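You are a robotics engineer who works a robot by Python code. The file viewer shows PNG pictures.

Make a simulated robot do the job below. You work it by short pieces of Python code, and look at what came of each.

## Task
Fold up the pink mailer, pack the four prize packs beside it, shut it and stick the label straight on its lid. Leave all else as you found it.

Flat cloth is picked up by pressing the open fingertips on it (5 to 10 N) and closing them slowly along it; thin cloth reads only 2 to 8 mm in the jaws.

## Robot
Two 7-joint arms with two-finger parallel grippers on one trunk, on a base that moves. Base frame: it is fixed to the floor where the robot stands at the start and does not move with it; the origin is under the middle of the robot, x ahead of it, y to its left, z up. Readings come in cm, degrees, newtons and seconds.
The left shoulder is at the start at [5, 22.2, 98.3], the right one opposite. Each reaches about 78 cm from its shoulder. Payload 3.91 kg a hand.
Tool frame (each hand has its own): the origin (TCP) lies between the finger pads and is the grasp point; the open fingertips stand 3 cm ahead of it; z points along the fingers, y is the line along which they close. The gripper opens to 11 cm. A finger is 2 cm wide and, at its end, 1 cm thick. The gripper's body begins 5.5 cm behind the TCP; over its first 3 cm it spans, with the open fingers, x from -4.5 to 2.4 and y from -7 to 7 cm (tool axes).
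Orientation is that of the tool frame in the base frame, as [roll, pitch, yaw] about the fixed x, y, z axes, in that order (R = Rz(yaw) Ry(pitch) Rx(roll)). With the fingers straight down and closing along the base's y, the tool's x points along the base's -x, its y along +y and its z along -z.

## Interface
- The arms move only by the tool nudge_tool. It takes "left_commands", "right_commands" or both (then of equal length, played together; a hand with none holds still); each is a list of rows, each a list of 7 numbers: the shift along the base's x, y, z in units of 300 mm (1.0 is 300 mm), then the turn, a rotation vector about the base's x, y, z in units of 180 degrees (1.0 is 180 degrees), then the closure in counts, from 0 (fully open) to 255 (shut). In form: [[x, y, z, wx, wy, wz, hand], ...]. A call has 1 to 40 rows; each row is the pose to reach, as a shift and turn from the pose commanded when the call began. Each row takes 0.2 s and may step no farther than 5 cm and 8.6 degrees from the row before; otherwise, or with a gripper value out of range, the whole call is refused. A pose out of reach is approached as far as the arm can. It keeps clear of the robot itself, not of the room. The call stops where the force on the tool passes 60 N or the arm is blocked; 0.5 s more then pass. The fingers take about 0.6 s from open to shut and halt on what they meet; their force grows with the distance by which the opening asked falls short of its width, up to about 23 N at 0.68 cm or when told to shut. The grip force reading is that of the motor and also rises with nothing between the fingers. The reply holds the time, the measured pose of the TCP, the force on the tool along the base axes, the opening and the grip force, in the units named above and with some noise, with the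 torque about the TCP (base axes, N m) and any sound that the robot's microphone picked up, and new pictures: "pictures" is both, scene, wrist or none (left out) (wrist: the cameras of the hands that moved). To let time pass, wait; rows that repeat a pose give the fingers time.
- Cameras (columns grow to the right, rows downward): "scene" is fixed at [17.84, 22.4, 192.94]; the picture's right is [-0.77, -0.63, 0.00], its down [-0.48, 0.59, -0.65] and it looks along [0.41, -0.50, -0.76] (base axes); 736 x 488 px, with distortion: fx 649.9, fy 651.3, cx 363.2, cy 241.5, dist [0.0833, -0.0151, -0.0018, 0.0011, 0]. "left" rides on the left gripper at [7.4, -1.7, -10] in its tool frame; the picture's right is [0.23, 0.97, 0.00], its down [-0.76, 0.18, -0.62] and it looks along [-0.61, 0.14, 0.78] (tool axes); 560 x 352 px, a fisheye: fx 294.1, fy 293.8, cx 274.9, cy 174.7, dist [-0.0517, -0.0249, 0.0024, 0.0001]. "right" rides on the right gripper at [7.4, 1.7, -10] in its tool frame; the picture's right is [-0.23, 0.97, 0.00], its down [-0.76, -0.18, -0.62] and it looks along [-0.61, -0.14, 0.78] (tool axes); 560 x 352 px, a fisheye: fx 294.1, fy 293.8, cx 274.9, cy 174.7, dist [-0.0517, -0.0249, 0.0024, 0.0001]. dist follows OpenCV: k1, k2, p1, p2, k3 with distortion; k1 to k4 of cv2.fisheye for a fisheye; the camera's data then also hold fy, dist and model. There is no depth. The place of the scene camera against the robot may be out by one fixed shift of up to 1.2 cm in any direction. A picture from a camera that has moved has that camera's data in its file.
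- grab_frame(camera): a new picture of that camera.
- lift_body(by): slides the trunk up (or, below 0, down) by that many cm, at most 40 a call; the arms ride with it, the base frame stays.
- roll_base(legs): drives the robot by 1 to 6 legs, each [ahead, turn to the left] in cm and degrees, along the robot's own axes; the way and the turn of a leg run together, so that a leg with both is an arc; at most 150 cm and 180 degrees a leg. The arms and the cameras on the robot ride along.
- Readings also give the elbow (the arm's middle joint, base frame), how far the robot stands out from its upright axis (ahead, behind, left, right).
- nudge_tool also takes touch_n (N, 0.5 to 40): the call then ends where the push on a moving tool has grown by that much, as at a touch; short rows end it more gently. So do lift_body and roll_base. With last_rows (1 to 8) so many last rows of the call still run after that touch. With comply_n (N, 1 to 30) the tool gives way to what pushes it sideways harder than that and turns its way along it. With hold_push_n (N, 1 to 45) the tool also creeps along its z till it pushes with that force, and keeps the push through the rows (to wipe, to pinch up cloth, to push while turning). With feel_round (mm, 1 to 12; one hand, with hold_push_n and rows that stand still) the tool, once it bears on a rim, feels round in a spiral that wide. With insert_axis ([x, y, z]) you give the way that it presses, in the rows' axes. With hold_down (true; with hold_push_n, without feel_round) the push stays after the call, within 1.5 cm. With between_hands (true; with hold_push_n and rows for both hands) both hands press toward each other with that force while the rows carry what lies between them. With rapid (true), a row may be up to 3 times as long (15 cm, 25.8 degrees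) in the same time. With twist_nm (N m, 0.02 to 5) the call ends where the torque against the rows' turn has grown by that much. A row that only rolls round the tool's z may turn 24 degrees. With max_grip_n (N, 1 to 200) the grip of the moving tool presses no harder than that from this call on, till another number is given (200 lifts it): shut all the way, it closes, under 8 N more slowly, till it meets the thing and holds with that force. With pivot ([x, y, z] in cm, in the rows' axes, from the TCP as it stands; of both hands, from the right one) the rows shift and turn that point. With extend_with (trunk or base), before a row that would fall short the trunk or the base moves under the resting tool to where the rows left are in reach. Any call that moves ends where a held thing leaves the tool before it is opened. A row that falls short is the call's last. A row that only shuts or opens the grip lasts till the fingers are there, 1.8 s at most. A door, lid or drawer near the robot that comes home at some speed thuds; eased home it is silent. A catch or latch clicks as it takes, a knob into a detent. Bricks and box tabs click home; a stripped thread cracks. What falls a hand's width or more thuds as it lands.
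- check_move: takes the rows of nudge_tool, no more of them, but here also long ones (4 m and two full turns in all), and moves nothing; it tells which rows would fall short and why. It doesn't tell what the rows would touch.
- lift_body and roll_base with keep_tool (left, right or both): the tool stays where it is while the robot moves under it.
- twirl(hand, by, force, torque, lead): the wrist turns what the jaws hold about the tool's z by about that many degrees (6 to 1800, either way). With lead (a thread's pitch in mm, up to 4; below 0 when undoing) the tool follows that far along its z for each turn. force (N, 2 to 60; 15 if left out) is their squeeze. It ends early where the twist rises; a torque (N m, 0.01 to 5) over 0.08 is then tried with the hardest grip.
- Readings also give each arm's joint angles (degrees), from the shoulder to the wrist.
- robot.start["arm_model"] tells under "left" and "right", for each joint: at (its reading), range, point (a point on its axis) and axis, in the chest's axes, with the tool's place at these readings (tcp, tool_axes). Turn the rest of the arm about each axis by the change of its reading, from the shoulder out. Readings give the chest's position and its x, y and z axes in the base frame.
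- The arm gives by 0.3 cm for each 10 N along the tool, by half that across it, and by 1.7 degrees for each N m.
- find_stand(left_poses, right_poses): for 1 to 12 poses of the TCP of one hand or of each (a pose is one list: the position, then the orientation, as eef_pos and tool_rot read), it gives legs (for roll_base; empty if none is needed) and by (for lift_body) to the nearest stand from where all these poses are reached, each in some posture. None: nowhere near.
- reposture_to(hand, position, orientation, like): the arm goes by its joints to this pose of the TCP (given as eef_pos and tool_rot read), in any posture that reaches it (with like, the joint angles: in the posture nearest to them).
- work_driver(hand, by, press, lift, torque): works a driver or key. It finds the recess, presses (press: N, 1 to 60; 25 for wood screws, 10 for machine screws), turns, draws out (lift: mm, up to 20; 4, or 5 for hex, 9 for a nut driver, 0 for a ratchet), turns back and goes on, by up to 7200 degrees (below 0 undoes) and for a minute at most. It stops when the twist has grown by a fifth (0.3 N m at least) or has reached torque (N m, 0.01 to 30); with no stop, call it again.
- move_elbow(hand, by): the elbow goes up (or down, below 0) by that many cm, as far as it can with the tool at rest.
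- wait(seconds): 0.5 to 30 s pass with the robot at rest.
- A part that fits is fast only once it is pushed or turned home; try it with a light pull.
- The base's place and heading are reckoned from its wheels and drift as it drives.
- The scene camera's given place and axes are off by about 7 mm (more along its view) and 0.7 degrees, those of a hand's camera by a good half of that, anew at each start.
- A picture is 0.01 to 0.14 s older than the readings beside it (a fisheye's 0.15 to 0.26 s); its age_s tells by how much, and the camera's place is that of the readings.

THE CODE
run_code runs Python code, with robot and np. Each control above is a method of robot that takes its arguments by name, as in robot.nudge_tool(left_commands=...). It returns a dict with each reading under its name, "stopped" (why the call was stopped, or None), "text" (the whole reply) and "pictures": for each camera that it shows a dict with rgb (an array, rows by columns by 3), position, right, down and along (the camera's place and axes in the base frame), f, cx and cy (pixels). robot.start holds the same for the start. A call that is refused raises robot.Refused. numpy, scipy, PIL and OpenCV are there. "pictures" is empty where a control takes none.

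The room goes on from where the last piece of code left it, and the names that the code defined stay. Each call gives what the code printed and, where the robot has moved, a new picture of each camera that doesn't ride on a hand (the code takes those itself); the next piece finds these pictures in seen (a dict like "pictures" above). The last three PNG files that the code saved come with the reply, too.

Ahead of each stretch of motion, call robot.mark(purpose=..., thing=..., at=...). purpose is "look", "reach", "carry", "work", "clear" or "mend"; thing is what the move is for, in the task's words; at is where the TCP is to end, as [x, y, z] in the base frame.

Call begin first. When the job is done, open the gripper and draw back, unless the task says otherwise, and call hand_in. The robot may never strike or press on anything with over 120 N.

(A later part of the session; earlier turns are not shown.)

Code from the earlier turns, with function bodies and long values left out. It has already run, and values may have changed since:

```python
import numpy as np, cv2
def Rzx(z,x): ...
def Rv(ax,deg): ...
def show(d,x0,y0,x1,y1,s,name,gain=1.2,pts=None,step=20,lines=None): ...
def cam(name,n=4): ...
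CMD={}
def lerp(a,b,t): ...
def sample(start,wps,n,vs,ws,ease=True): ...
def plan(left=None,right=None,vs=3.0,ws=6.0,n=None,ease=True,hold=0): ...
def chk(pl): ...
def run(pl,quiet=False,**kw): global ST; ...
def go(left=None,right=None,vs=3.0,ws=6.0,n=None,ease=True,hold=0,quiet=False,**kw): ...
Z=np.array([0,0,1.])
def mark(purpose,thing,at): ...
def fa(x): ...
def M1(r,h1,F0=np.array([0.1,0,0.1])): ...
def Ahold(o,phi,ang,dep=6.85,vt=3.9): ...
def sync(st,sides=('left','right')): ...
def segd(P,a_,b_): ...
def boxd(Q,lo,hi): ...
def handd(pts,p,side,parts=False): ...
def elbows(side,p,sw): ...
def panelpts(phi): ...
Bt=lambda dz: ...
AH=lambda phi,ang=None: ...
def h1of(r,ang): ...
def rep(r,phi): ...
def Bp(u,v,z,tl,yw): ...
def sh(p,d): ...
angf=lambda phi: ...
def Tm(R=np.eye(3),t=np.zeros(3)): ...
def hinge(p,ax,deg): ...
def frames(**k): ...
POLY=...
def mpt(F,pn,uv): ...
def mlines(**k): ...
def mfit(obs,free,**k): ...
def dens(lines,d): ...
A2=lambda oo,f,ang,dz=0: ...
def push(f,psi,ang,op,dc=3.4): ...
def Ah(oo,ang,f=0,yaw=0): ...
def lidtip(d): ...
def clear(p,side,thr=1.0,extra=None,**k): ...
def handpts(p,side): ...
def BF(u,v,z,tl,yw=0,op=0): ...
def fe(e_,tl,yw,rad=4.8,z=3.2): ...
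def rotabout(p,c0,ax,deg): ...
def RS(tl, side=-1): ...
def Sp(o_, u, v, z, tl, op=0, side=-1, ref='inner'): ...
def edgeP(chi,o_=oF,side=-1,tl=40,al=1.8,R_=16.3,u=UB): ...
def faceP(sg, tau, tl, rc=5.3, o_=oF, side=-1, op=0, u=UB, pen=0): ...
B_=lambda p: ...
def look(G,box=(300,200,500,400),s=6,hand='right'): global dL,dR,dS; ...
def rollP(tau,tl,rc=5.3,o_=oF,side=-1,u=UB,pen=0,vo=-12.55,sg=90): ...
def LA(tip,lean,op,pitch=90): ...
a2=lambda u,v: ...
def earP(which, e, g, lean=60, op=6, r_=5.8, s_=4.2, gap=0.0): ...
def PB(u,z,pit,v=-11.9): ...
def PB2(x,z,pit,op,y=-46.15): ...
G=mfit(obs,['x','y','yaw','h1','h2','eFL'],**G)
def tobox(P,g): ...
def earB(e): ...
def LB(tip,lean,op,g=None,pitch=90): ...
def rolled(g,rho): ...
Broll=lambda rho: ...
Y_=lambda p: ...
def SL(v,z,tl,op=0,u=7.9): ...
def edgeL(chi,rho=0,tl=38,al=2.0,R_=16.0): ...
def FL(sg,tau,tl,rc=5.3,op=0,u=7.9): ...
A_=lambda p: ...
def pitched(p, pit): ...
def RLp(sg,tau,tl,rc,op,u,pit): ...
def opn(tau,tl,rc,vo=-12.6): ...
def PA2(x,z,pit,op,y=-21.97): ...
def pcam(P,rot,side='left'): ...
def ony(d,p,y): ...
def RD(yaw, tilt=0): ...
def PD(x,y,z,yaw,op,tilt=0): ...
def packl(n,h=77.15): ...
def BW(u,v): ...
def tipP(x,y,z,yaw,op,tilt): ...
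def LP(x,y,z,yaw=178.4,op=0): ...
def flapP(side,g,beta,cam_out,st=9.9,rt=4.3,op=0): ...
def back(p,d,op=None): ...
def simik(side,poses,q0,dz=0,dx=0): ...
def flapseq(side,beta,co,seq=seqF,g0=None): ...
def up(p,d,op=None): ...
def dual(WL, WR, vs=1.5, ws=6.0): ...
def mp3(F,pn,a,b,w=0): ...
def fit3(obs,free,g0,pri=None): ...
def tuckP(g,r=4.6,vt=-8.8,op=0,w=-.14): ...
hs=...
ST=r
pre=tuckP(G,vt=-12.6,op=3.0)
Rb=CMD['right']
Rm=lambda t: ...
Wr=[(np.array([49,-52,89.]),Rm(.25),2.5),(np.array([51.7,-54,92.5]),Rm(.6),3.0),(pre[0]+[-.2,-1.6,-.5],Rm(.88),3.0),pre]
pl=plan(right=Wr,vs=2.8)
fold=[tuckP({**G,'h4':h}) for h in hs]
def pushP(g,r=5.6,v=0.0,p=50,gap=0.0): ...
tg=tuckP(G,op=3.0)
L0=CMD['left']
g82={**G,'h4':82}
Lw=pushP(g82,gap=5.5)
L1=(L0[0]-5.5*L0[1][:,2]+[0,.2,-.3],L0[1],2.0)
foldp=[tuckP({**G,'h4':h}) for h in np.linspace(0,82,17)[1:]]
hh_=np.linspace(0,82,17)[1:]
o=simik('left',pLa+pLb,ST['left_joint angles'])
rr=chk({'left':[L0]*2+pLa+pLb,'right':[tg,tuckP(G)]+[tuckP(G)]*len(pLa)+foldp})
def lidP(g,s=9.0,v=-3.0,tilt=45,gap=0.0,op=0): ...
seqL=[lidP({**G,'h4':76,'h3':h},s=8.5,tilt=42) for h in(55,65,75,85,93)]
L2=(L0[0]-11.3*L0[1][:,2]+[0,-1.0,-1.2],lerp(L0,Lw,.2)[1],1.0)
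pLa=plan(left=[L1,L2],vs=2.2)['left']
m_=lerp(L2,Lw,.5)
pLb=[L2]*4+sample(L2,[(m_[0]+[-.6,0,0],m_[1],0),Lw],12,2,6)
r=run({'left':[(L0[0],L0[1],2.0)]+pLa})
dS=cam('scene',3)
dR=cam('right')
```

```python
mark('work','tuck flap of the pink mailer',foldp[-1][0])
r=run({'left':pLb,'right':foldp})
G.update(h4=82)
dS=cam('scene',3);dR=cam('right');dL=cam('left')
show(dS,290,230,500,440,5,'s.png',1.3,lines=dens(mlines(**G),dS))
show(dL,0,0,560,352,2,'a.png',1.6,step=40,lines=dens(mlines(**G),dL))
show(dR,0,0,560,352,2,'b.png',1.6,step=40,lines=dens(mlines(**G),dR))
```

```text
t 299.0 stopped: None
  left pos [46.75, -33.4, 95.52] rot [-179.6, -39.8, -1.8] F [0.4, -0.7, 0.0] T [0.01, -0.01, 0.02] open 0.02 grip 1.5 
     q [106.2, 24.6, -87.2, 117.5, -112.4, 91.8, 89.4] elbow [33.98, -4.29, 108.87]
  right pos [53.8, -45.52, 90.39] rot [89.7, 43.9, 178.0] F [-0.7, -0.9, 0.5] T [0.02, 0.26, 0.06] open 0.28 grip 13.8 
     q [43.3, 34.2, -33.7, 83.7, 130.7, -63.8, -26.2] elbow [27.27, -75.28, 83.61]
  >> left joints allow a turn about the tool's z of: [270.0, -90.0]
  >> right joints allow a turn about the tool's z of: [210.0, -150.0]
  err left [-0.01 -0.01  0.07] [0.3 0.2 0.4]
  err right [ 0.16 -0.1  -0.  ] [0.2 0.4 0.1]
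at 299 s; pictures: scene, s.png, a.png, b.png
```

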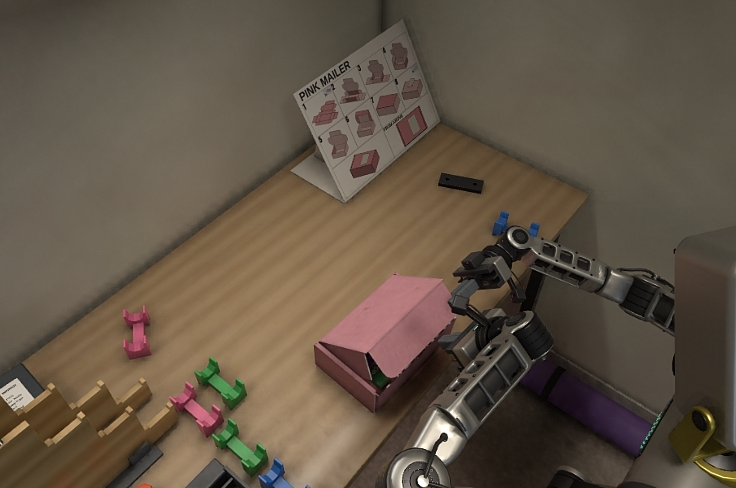

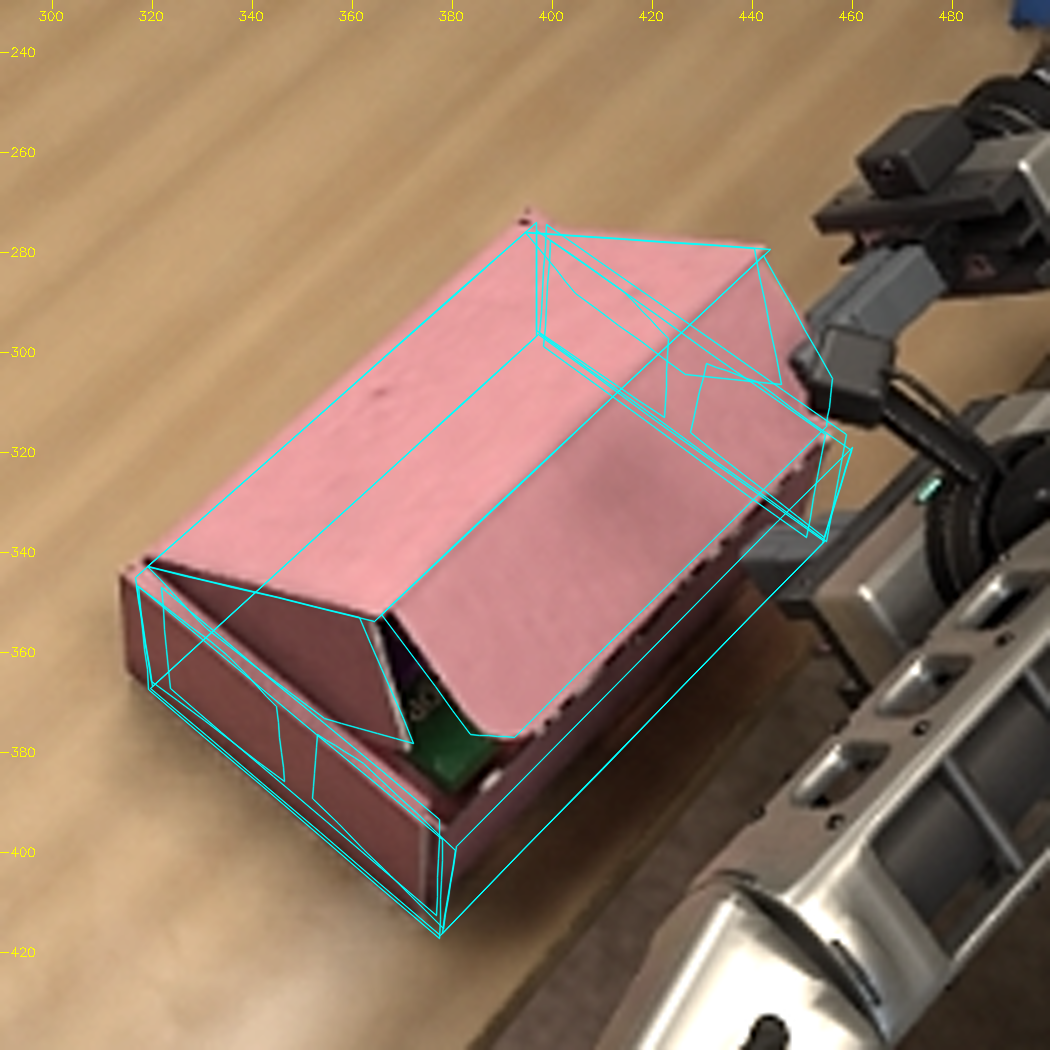

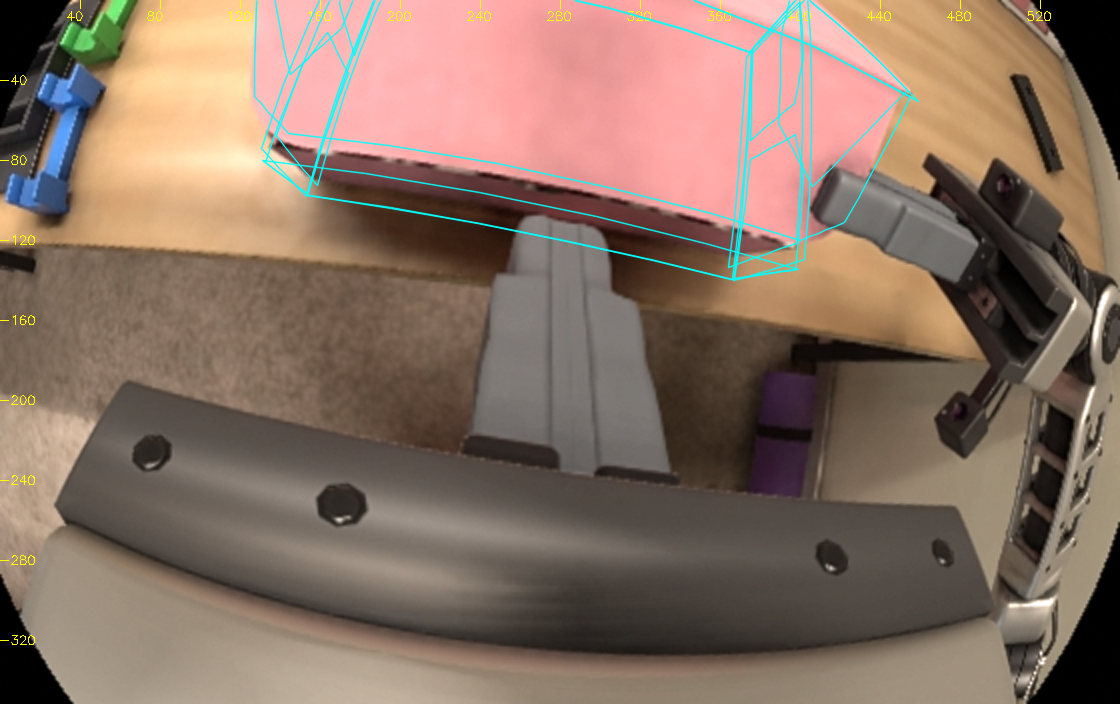

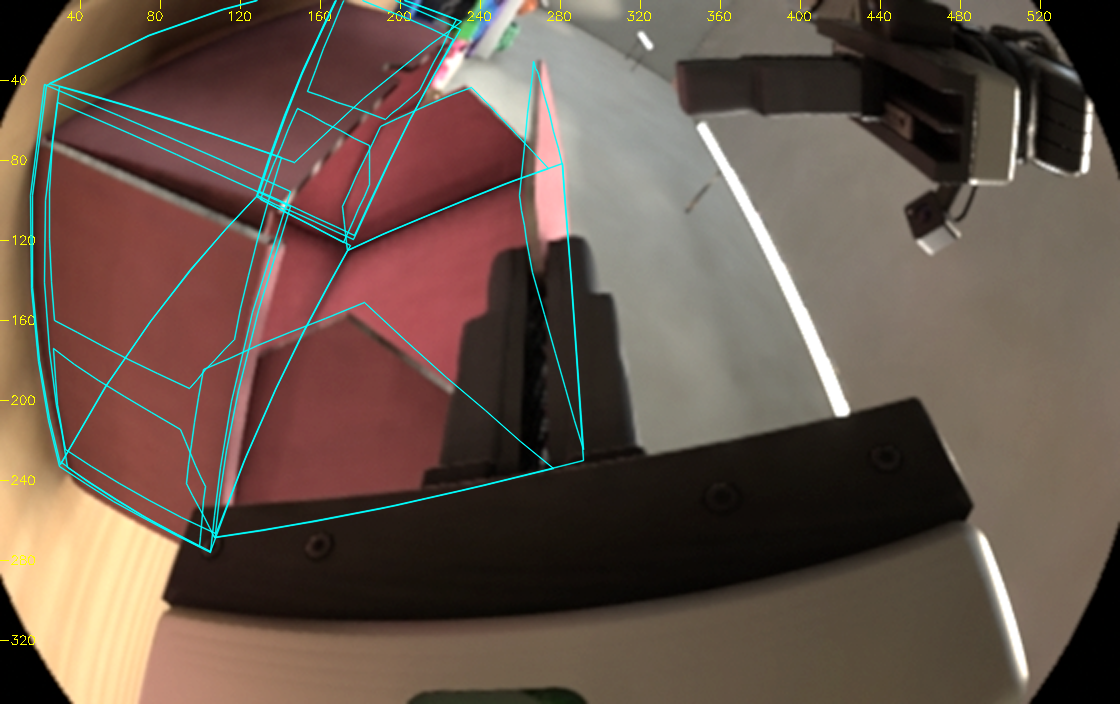

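```python
show(dR,0,0,300,270,4,'b.png',1.7)
show(dL,110,0,470,150,4,'a.png',1.2)
show(dS,305,260,465,425,7,'s.png',1.4)
```

```text
at 299 s; pictures: b.png, a.png, s.png
```

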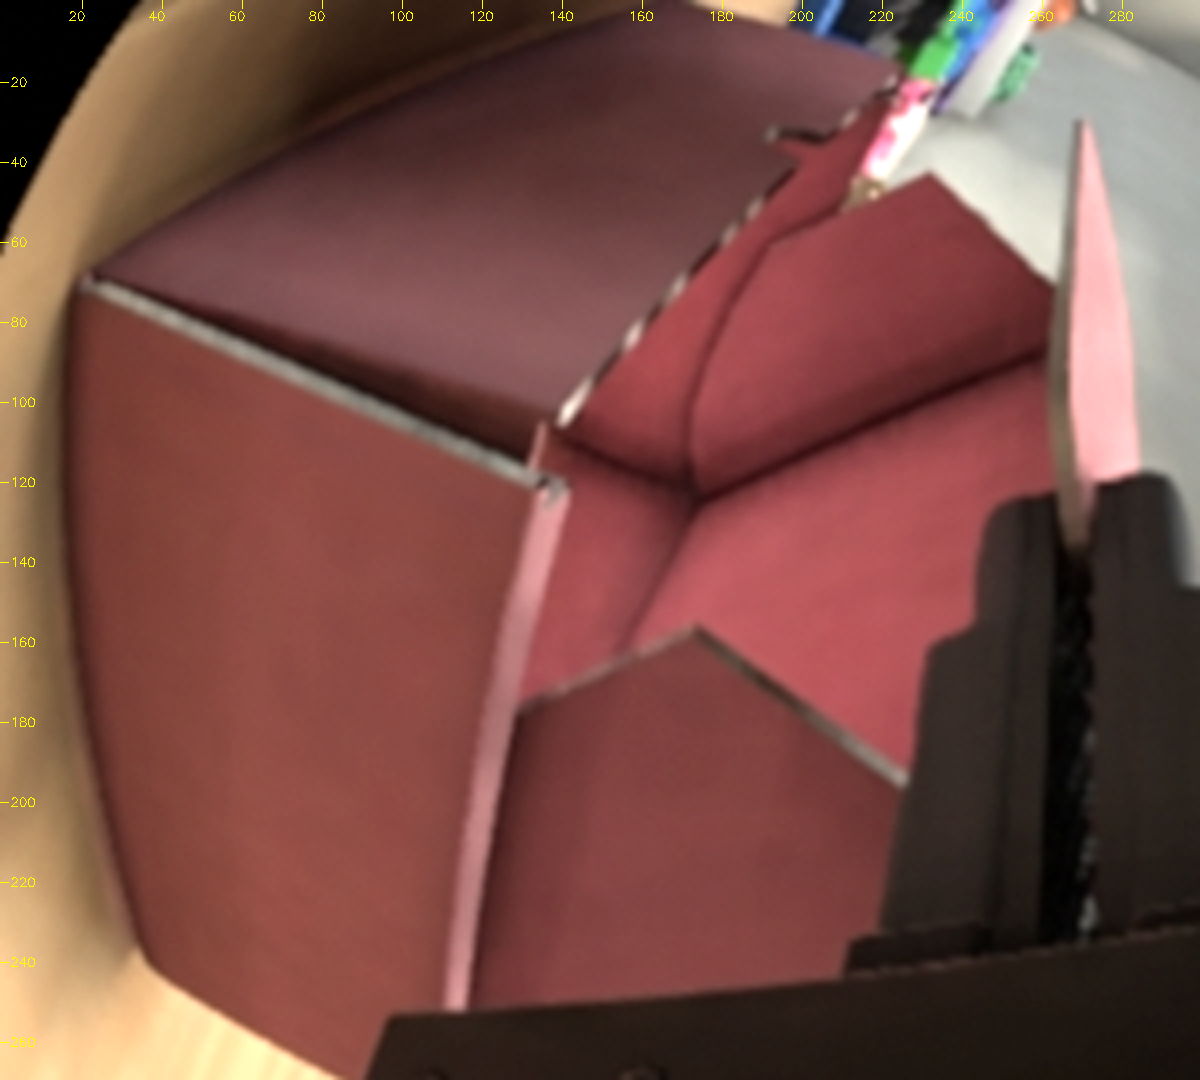

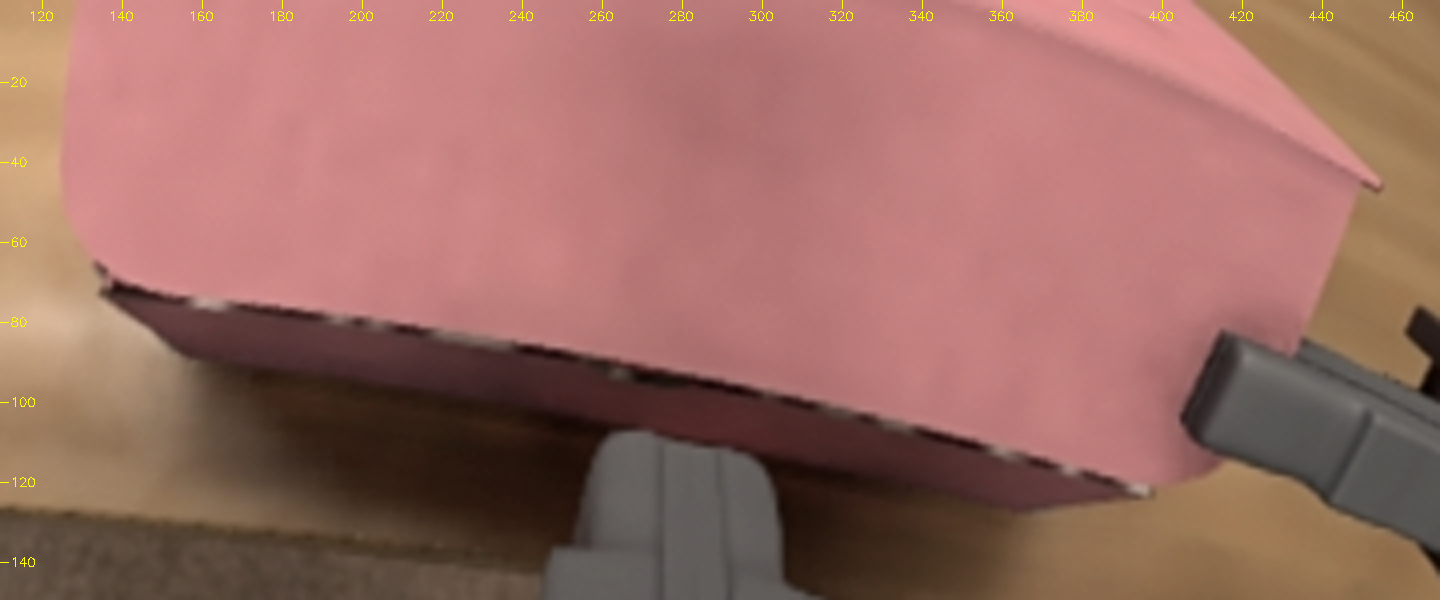

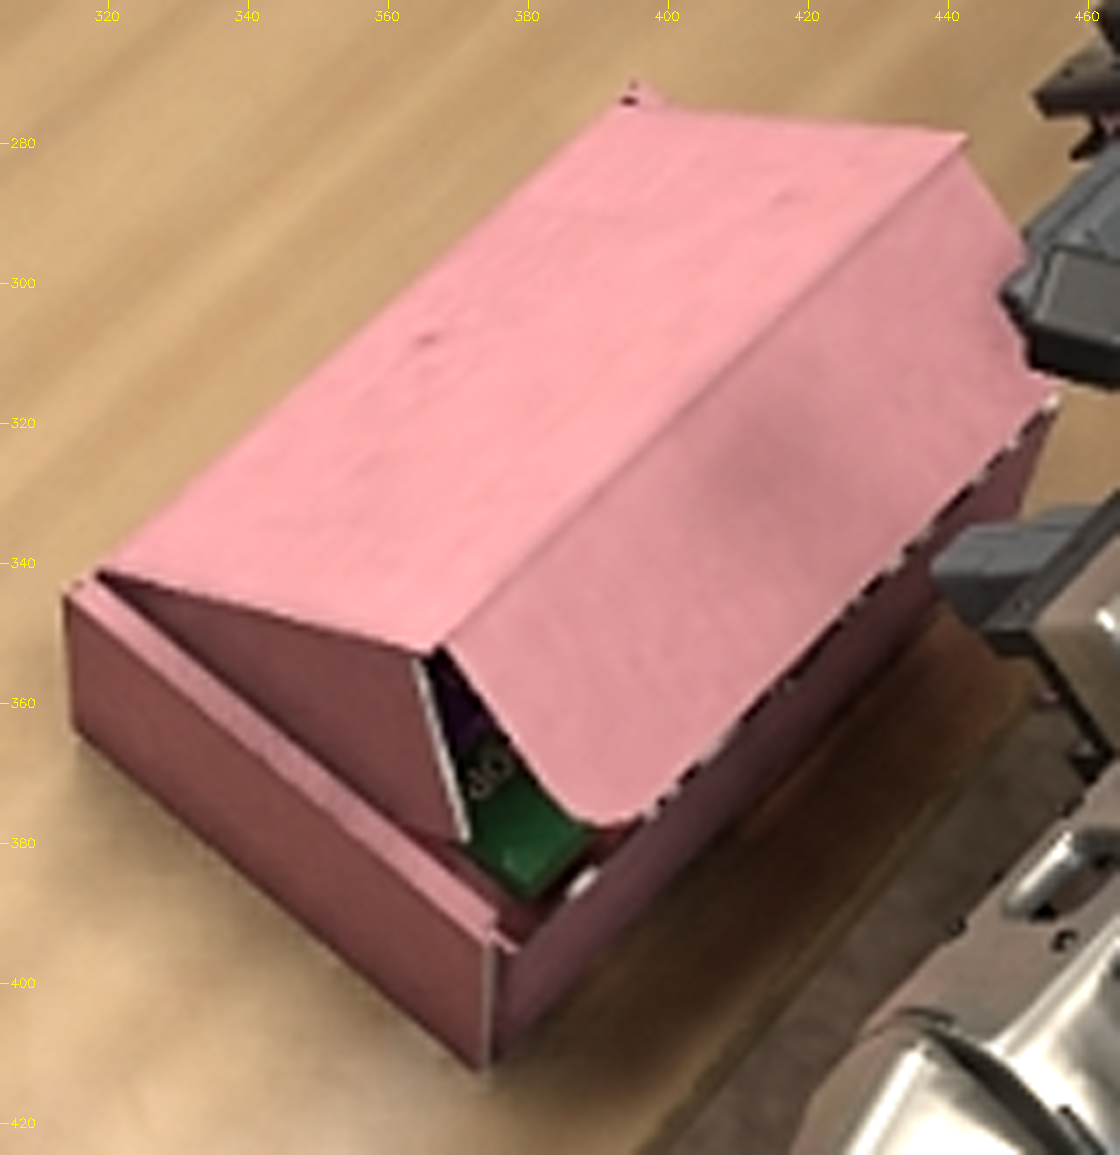

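```python
print(POLY['front'],POLY['outR'])
obsH=[(dR,'base',(0.1,-12.55,-.2),(19.6,72.1)),(dR,'base',(0.1,-12.5,7.85),(133.4,122.1)),(dR,'base',(16.1,-12.55,-.2),(35.9,239.6)),
(dR,'front',(-7.6,-12.1,-.14),(140.1,105.9)),(dR,'front',(-7.6,12.1,-.14),(224.6,17.6)),
(dR,'dR',(36.3,-18,-.14),(173.9,156.4)),(dR,'dL',(36.3,18,-.14),(232.1,42.6)),(dR,'lid',(23.9,11.2,0),(173.4,124.1)),
(dL,'front',(-7.6,12.1,-.2),(134.6,72.6)),(dL,'front',(-7.6,-12.1,-.2),(397.6,122.6)),(dL,'base',(-.1,12.2,-.2),(156.6,88.9)),(dL,'base',(-.1,-12.2,-.2),(364.6,127.6)),(dL,'lid',(39.3,-11.4,-.14),(455.1,45.9))]
obsS=[(dS,'base',(16.1,12.55,7.85),(313.9,344.9)),(dS,'base',(16.1,12.55,-.2),(314.9,363.9)),(dS,'base',(0.1,12.55,7.85),(373.1,392.4)),(dS,'base',(0.1,12.55,-.2),(373.4,412.4)),
(dS,'front',(-7.6,12.1,-.14),(378.6,395.3)),(dS,'front',(-7.6,-12.1,-.14),(455.3,316.7)),(dS,'lid',(23.9,11.4,-.28),(318.4,341)),(dS,'lid',(39.3,11.4,-.2),(366.3,353.1)),(dS,'lid',(39.3,-11.4,-.2),(442.4,278.6)),(dS,'dL',(36.3,18,-.14),(371.1,379.3))]
g1=fit3(obsH,['x','y','yaw','h1','h2','h3','dL','dR'],G)
g2=fit3(obsH,['x','y','yaw','h1','h2','h3','dL','dR','z','pitch','roll'],G)
g3=fit3(obsS,['x','y','yaw','h1','h2','h3'],G)
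g4=fit3(obsS,['x','y','yaw','h1','h2','h3','pitch'],G)
for g in(g1,g2,g3,g4):
    F=frames(**g);print(mp3(F,'lid',23.9,0).round(2),mp3(F,'lid',39.3,0).round(2),mp3(F,'front',-7.6,0).round(2),np.linalg.norm(mp3(F,'lid',23.9,0)-mp3(F,'front',-7.6,0)).round(2))
```

```text
[(0.1, -12.1), (-7.6, -12.1), (-7.6, 12.1), (0.1, 12.1)] [(0.05, -12.3), (0.05, -20.15), (16.1, -20.15), (16.1, -12.3)]
{'x': 54.51, 'y': -33.44, 'yaw': -1.13, 'h1': 84.63, 'h2': 95.81, 'h3': 47.51, 'dL': 97.73, 'dR': 90.36} res cm [-0.25, -0.08, 0.02, 0.24, -0.45, 0.02, -0.06, -0.05, 0.22, -0.13, -0.04, -0.02, 0.07, 0.02, -0.02, 0.02, -0.22, -0.17, 0.05, -0.11, -0.22, -0.02, 0.04, 0.03, -0.03, 0.01, 0.0, 0.0, 0.0, -0.0, 0.0, -0.0, 0.0, -0.0]
{'x': 54.53, 'y': -33.45, 'yaw': -1.15, 'h1': 85.96, 'h2': 94.68, 'h3': 48.32, 'dL': 99.52, 'dR': 89.28, 'z': 76.17, 'pitch': -1.2, 'roll': -0.58} res cm [-0.26, -0.07, 0.08, 0.08, -0.22, 0.2, -0.04, -0.06, -0.01, -0.21, 0.06, 0.02, -0.02, -0.0, 0.07, 0.04, -0.2, -0.13, -0.01, -0.15, -0.14, 0.03, 0.05, 0.02, -0.05, 0.03, 0.0, 0.0, 0.0, -0.0, 0.0, -0.0, 0.0, -0.0, -0.0, -0.0, -0.0]
{'x': 54.42, 'y': -33.94, 'yaw': -1.24, 'h1': 84.11, 'h2': 94.14, 'h3': 50.19} res cm [-0.27, -0.24, -0.01, 0.22, 0.04, 0.15, -0.1, 0.21, 0.01, -0.03, 0.28, -0.33, -0.07, -0.06, -0.19, 0.09, 0.13, 0.03, 0.19, -0.15, 0.0, -0.0, 0.0, -0.0, 0.0, -0.0]
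{'x': 54.42, 'y': -33.94, 'yaw': -1.22, 'h1': 84.16, 'h2': 94.09, 'h3': 50.18, 'pitch': -0.08} res cm [-0.27, -0.24, -0.02, 0.22, 0.04, 0.16, -0.1, 0.21, 0.01, -0.02, 0.27, -0.33, -0.08, -0.06, -0.18, 0.09, 0.14, 0.02, 0.19, -0.15, 0.0, -0.0, 0.0, -0.0, 0.0, -0.0, -0.0]
[ 69.82 -33.75  84.06] [ 57.47 -33.5   93.26] [ 53.89 -33.43  83.97] 15.93
[ 69.82 -33.68  84.27] [ 57.34 -33.34  93.28] [ 53.93 -33.36  83.84] 15.91
[ 69.95 -34.28  84.08] [ 57.44 -34.01  93.06] [ 53.73 -33.93  83.96] 16.23
[ 69.95 -34.27  84.1 ] [ 57.44 -34.    93.08] [ 53.73 -33.92  83.96] 16.23
at 299 s; pictures: none, as the robot has not moved
```

```python
G.update(x=54.5,y=-33.5,yaw=-1.2,h1=84.5,h2=95,h3=48.3,h4=77,dL=92,dR=91)
Lc=pushP(G,r=5.8,gap=0.4);print(Lc[0].round(2))
R0=CMD['right'];F=frames(**G);nT=-F['tuck'][:3,2];vb=F['base'][:3,1]
Ro=(R0[0]+0.45*nT,R0[1],1.4)
A=(Ro[0]-3.4*vb,R0[1],1.4)
Dp=lidP(G,s=8.5,tilt=42,gap=0.9);C=lidP(G,s=9.3,v=-5.5,tilt=42,gap=2.6)
B=(np.array([59.5,-48.6,95.3]),lerp(A,C,.65)[1],0)
CMD['right']=Ro;pr=plan(right=[A,B,C,Dp],vs=2.4)['right'];CMD['right']=R0
for b,(q,e,a_,el) in zip(pr,simik('right',pr,ST['right_joint angles'])): print(b[0].round(1),round(b[2],1),clear(b,'right',1.2,**{**G,'h4':73}),q.round(0),round(e,2))
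rr=chk({'right':[Ro]+pr,'left':[Lc]*(len(pr)+1)})
show(dL,0,0,560,352,2,'a.png',1.3,step=40,lines=dens(mlines(**G),dL))
show(dR,0,0,560,352,2,'b.png',1.6,step=40,lines=dens(mlines(**G),dR))
```

```text
[ 50.09 -33.41  91.76]
[ 53.3 -46.9  90.7] 1.4 ['f1-tuck:0.8', 'f-1-tuck:0.3'] [ 43.  36. -33.  85. 132. -65. -26.] 0.0
[ 53.3 -48.6  90.7] 1.4 [] [ 42.  38. -31.  84. 133. -67. -27.] 0.0
[ 54.3 -48.8  91.5] 1.2 [] [ 47.  38. -34.  82. 130. -68. -24.] 0.0
[ 55.7 -48.7  92.5] 0.9 ['f-1-dR:1.0'] [ 53.  38. -37.  79. 126. -71. -20.] 0.0
[ 57.2 -48.7  93.6] 0.5 ['f1-lid:0.7', 'f-1-lid:0.8', 'f1-tuck:1.0', 'f1-dR:1.0', 'f-1-dR:0.8'] [ 61.  36. -41.  75. 122. -74. -16.] 0.0
[ 58.9 -48.6  94.9] 0.1 ['f1-lid:1.0'] [ 69.  34. -45.  69. 117. -79. -14.] 0.0
[ 60.6 -47.   95.1] 0.0 [] [ 74.  29. -48.  62. 113. -81. -13.] 0.0
[ 62.2 -44.7  94.8] 0.0 [] [ 79.  24. -52.  55. 109. -83. -14.] 0.0
[ 63.5 -42.7  94.6] 0.0 [] [ 83.  18. -54.  47. 107. -84. -15.] 0.0
[ 64.6 -41.   94.4] 0.0 [] [ 86.  12. -57.  39. 105. -85. -17.] 0.0
[ 64.5 -39.7  93.4] 0.0 [] [ 85.  11. -57.  39. 104. -83. -17.] 0.0
[ 64.3 -38.5  92.6] 0 ['f1-lid:1.1', 'f-1-lid:1.1'] [ 84.  11. -57.  40. 104. -81. -16.] 0.0
every row is in reach
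at 299 s; pictures: scene, a.png, b.png
```

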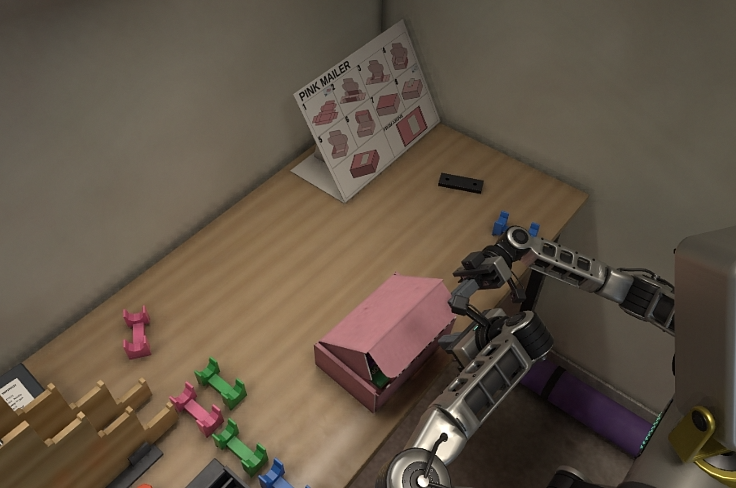

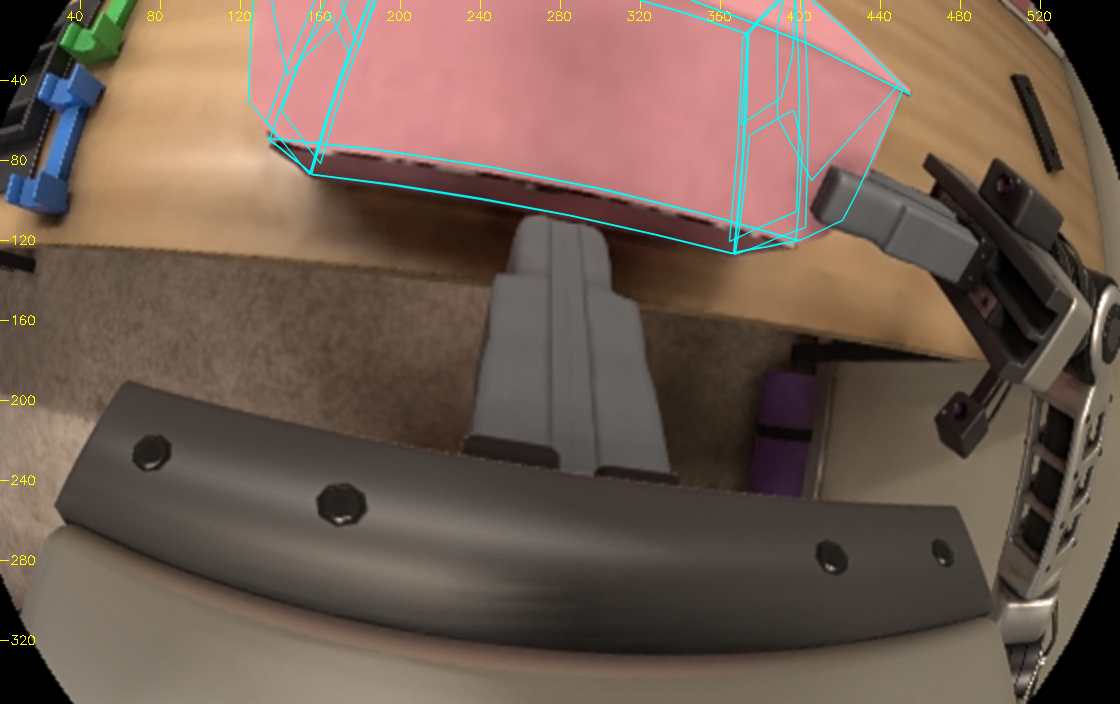

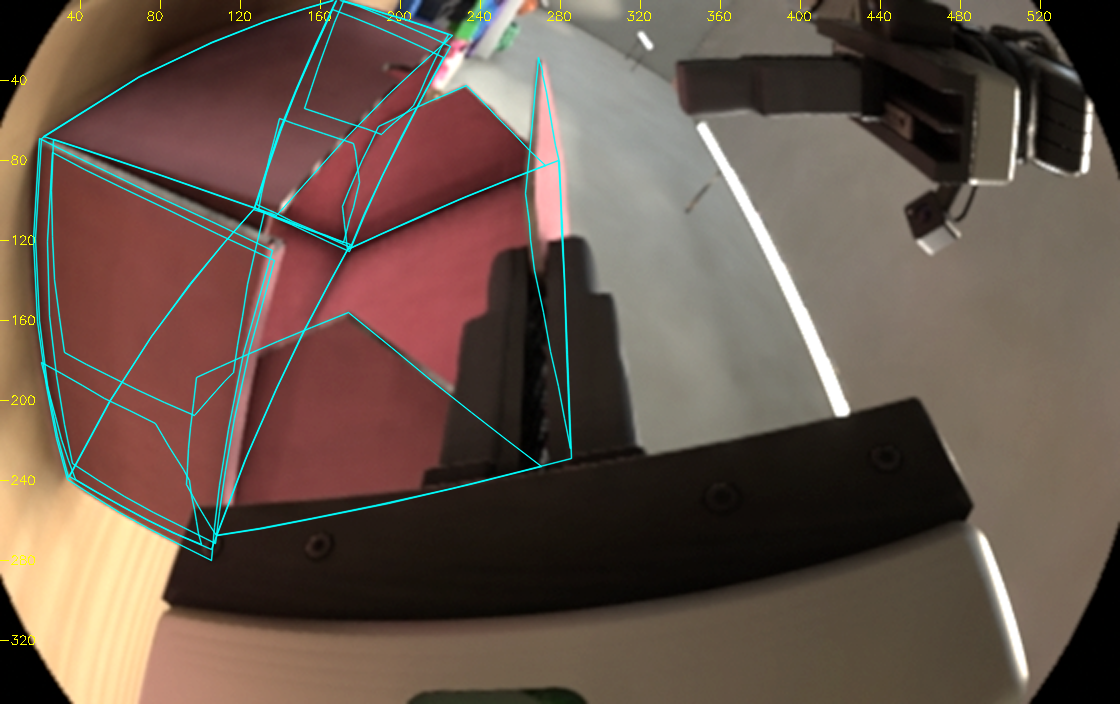

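```python
Lc=pushP(G,r=5.0,gap=0.3)
mark('reach','tuck flap of the pink mailer',Lc[0])
r=go(left=[Lc],vs=1.2,quiet=True);print(r['left_wrist_force'],r['right_wrist_force'],r['stopped'])
A=(Ro[0]-4.0*vb,R0[1],1.4);B=(np.array([59.3,-49.4,95.6]),lerp(A,C,.65)[1],0)
mark('clear','tuck flap of the pink mailer',A[0])
r=run({'right':[Ro]},quiet=True);print(r['left_wrist_force'],r['right_opening'],r['stopped'])
Dp=lidP(G,s=8.5,tilt=42,gap=1.2)
mark('reach','lid of the pink mailer',Dp[0])
r=go(right=[A,B,C,Dp],vs=2.4)
G.update(h4=74)
dS=cam('scene',3);dR=cam('right');dL=cam('left')
show(dS,290,230,500,440,5,'s.png',1.3,lines=dens(mlines(**G),dS))
show(dL,0,0,560,352,2,'a.png',1.3,step=40,lines=dens(mlines(**G),dL))
show(dR,0,0,560,352,2,'b.png',1.4,step=40,lines=dens(mlines(**G),dR))
```

```text
[-0.2, 0.0, -0.6] [0.9, -1.5, -0.3] None
[-1.1, 0.4, 2.0] 1.4 None
t 304.0 stopped: None
  left pos [50.88, -33.34, 92.31] rot [-179.8, -39.7, -1.2] F [-1.3, 0.4, 1.3] T [0.03, 0.04, 0.01] open 0.02 grip 0.4 
     q [101.7, 23.8, -90.8, 110.9, -118.3, 86.6, 85.9] elbow [34.31, -5.02, 106.53]
  right pos [64.68, -38.24, 92.43] rot [141.8, 31.6, -147.3] F [0.9, -0.2, 0.0] T [0.0, 0.0, -0.01] open 0.0 grip 5.1 
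     q [84.4, 9.2, -56.9, 37.5, 103.2, -81.9, -17.3] elbow [37.67, -62.05, 98.94]
  >> right joints allow a turn about the tool's z of: [190.0, -150.0]
  err right [ 0.16  0.28 -0.39] [-0.   0.   0.2]
at 304 s; pictures: scene, s.png, a.png, b.png
```

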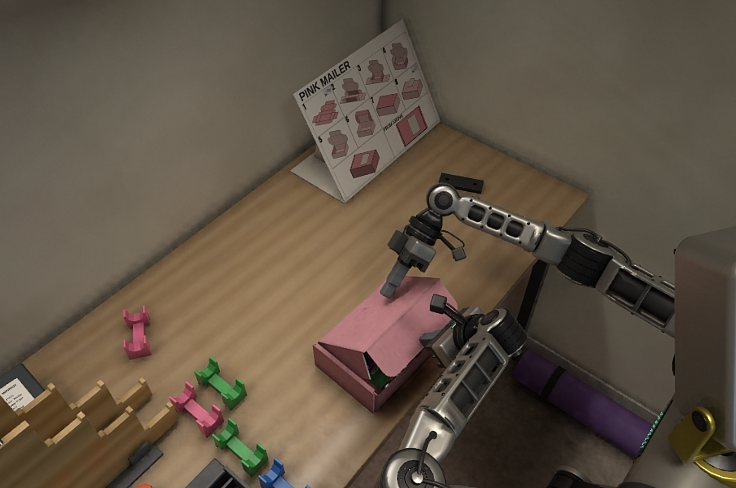

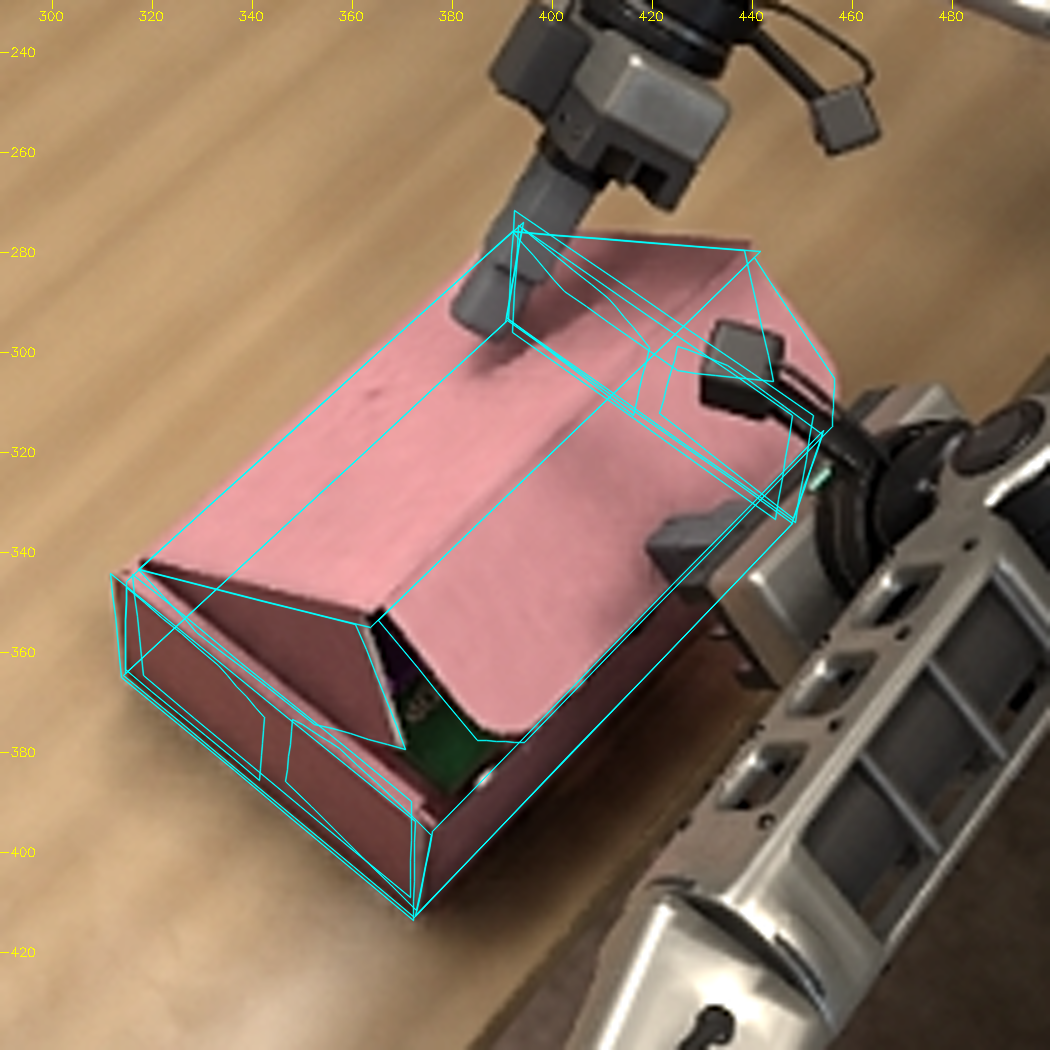

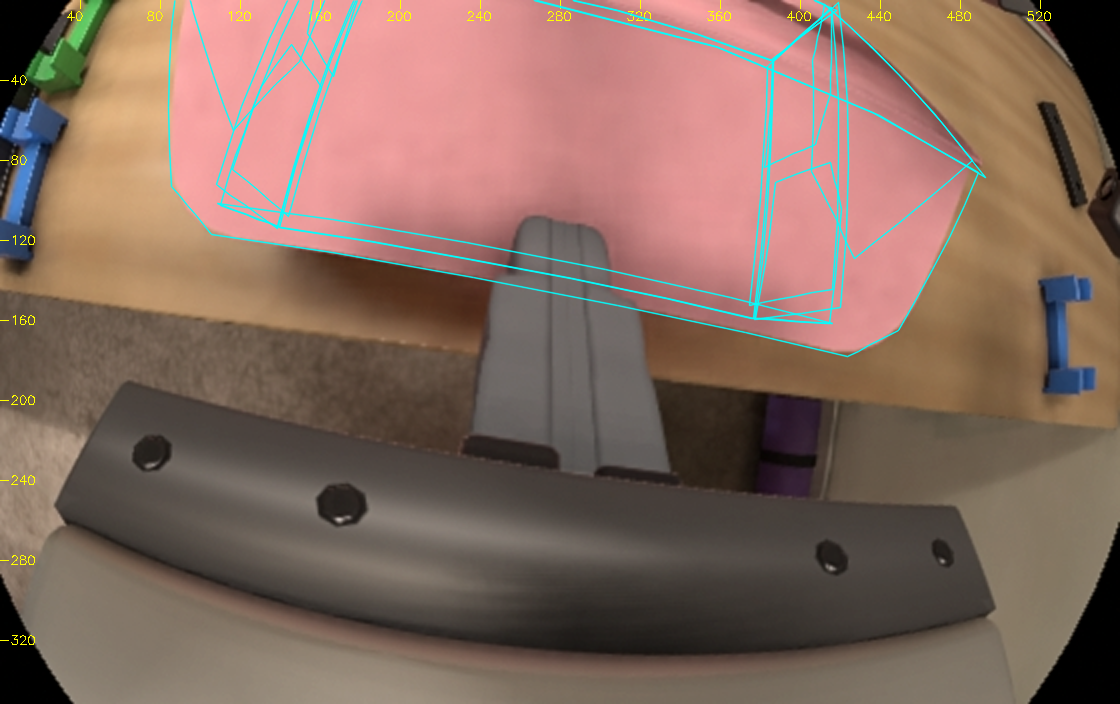

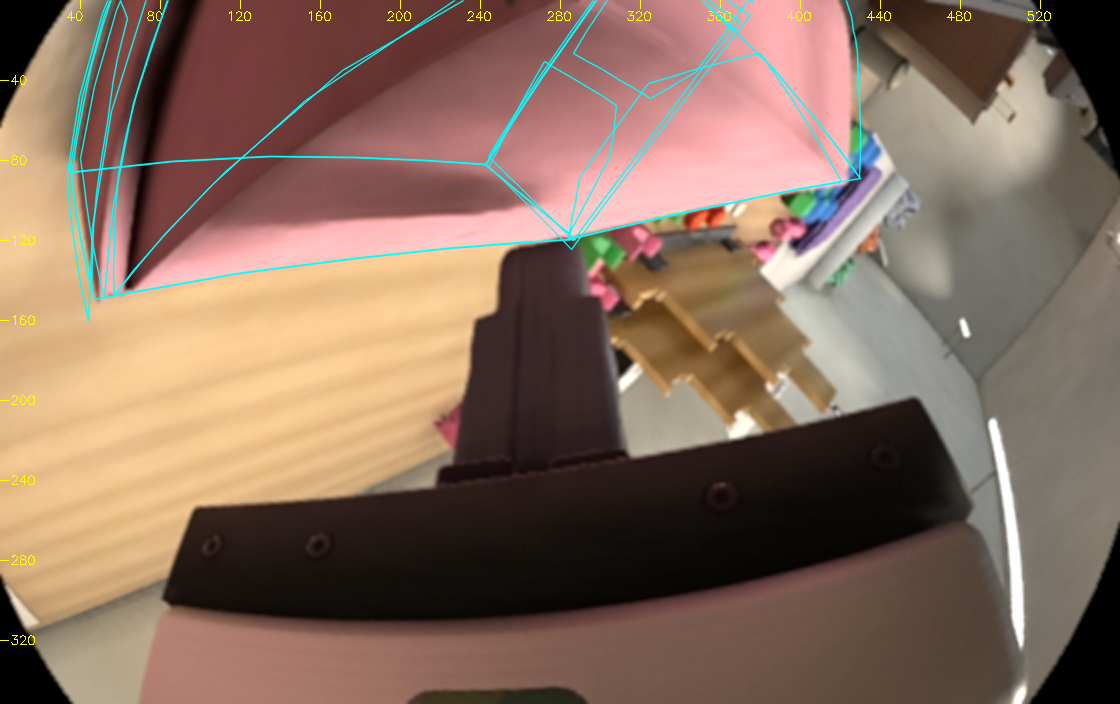

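```python
def gth(th,h4,g=None): g=g or G;return {**g,'h3':180-g['h2']-th,'h4':h4}
seqT=[(36.0,77),(34.2,85),(32.5,93),(31,100),(29.5,106)]
WL=[CMD['left']]+[pushP(gth(*s),r=5.0) for s in seqT];WR=[CMD['right']]+[lidP(gth(*s),s=8.5,tilt=42) for s in seqT]
pl,us=dual(WL,WR,0.7,4);print(len(us),WL[-1][0].round(2),WR[-1][0].round(2))
mark('work','tuck flap and lid of the pink mailer',WL[-1][0])
r=run(pl)
G=gth(*seqT[-1])
dS=cam('scene',3);dR=cam('right');dL=cam('left')
show(dS,290,230,500,440,5,'s.png',1.3,lines=dens(mlines(**G),dS))
show(dL,0,0,560,352,2,'a.png',1.3,step=40,lines=dens(mlines(**G),dL))
show(dR,0,0,560,352,2,'b.png',1.4,step=40,lines=dens(mlines(**G),dR))
```

```text
7 [ 52.46 -33.46  88.58] [ 63.1  -38.43  91.04]
t 305.7 stopped: None
  left pos [52.46, -33.44, 88.64] rot [-179.7, -39.6, -1.2] F [-3.1, 1.2, 0.9] T [0.01, 0.02, -0.01] open 0.02 grip 0.4 
     q [97.7, 23.0, -93.8, 108.2, -123.2, 83.1, 85.9] elbow [35.06, -5.15, 104.44]
  right pos [63.09, -38.5, 91.12] rot [146.0, 36.3, -139.9] F [2.4, -0.5, 2.7] T [0.03, 0.01, 0.02] open 0.0 grip 6.0 
     q [80.3, 13.4, -56.4, 47.7, 102.0, -79.8, -20.7] elbow [37.62, -64.48, 96.95]
  >> left joints allow a turn about the tool's z of: [270.0, -120.0]
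  >> right joints allow a turn about the tool's z of: [190.0, -150.0]
  err left [0.   0.02 0.06] [0.2 0.4 0.2]
  err right [-0.01 -0.07  0.08] [ 0.1 -0.   0. ]
at 306 s; pictures: scene, s.png, a.png, b.png
```

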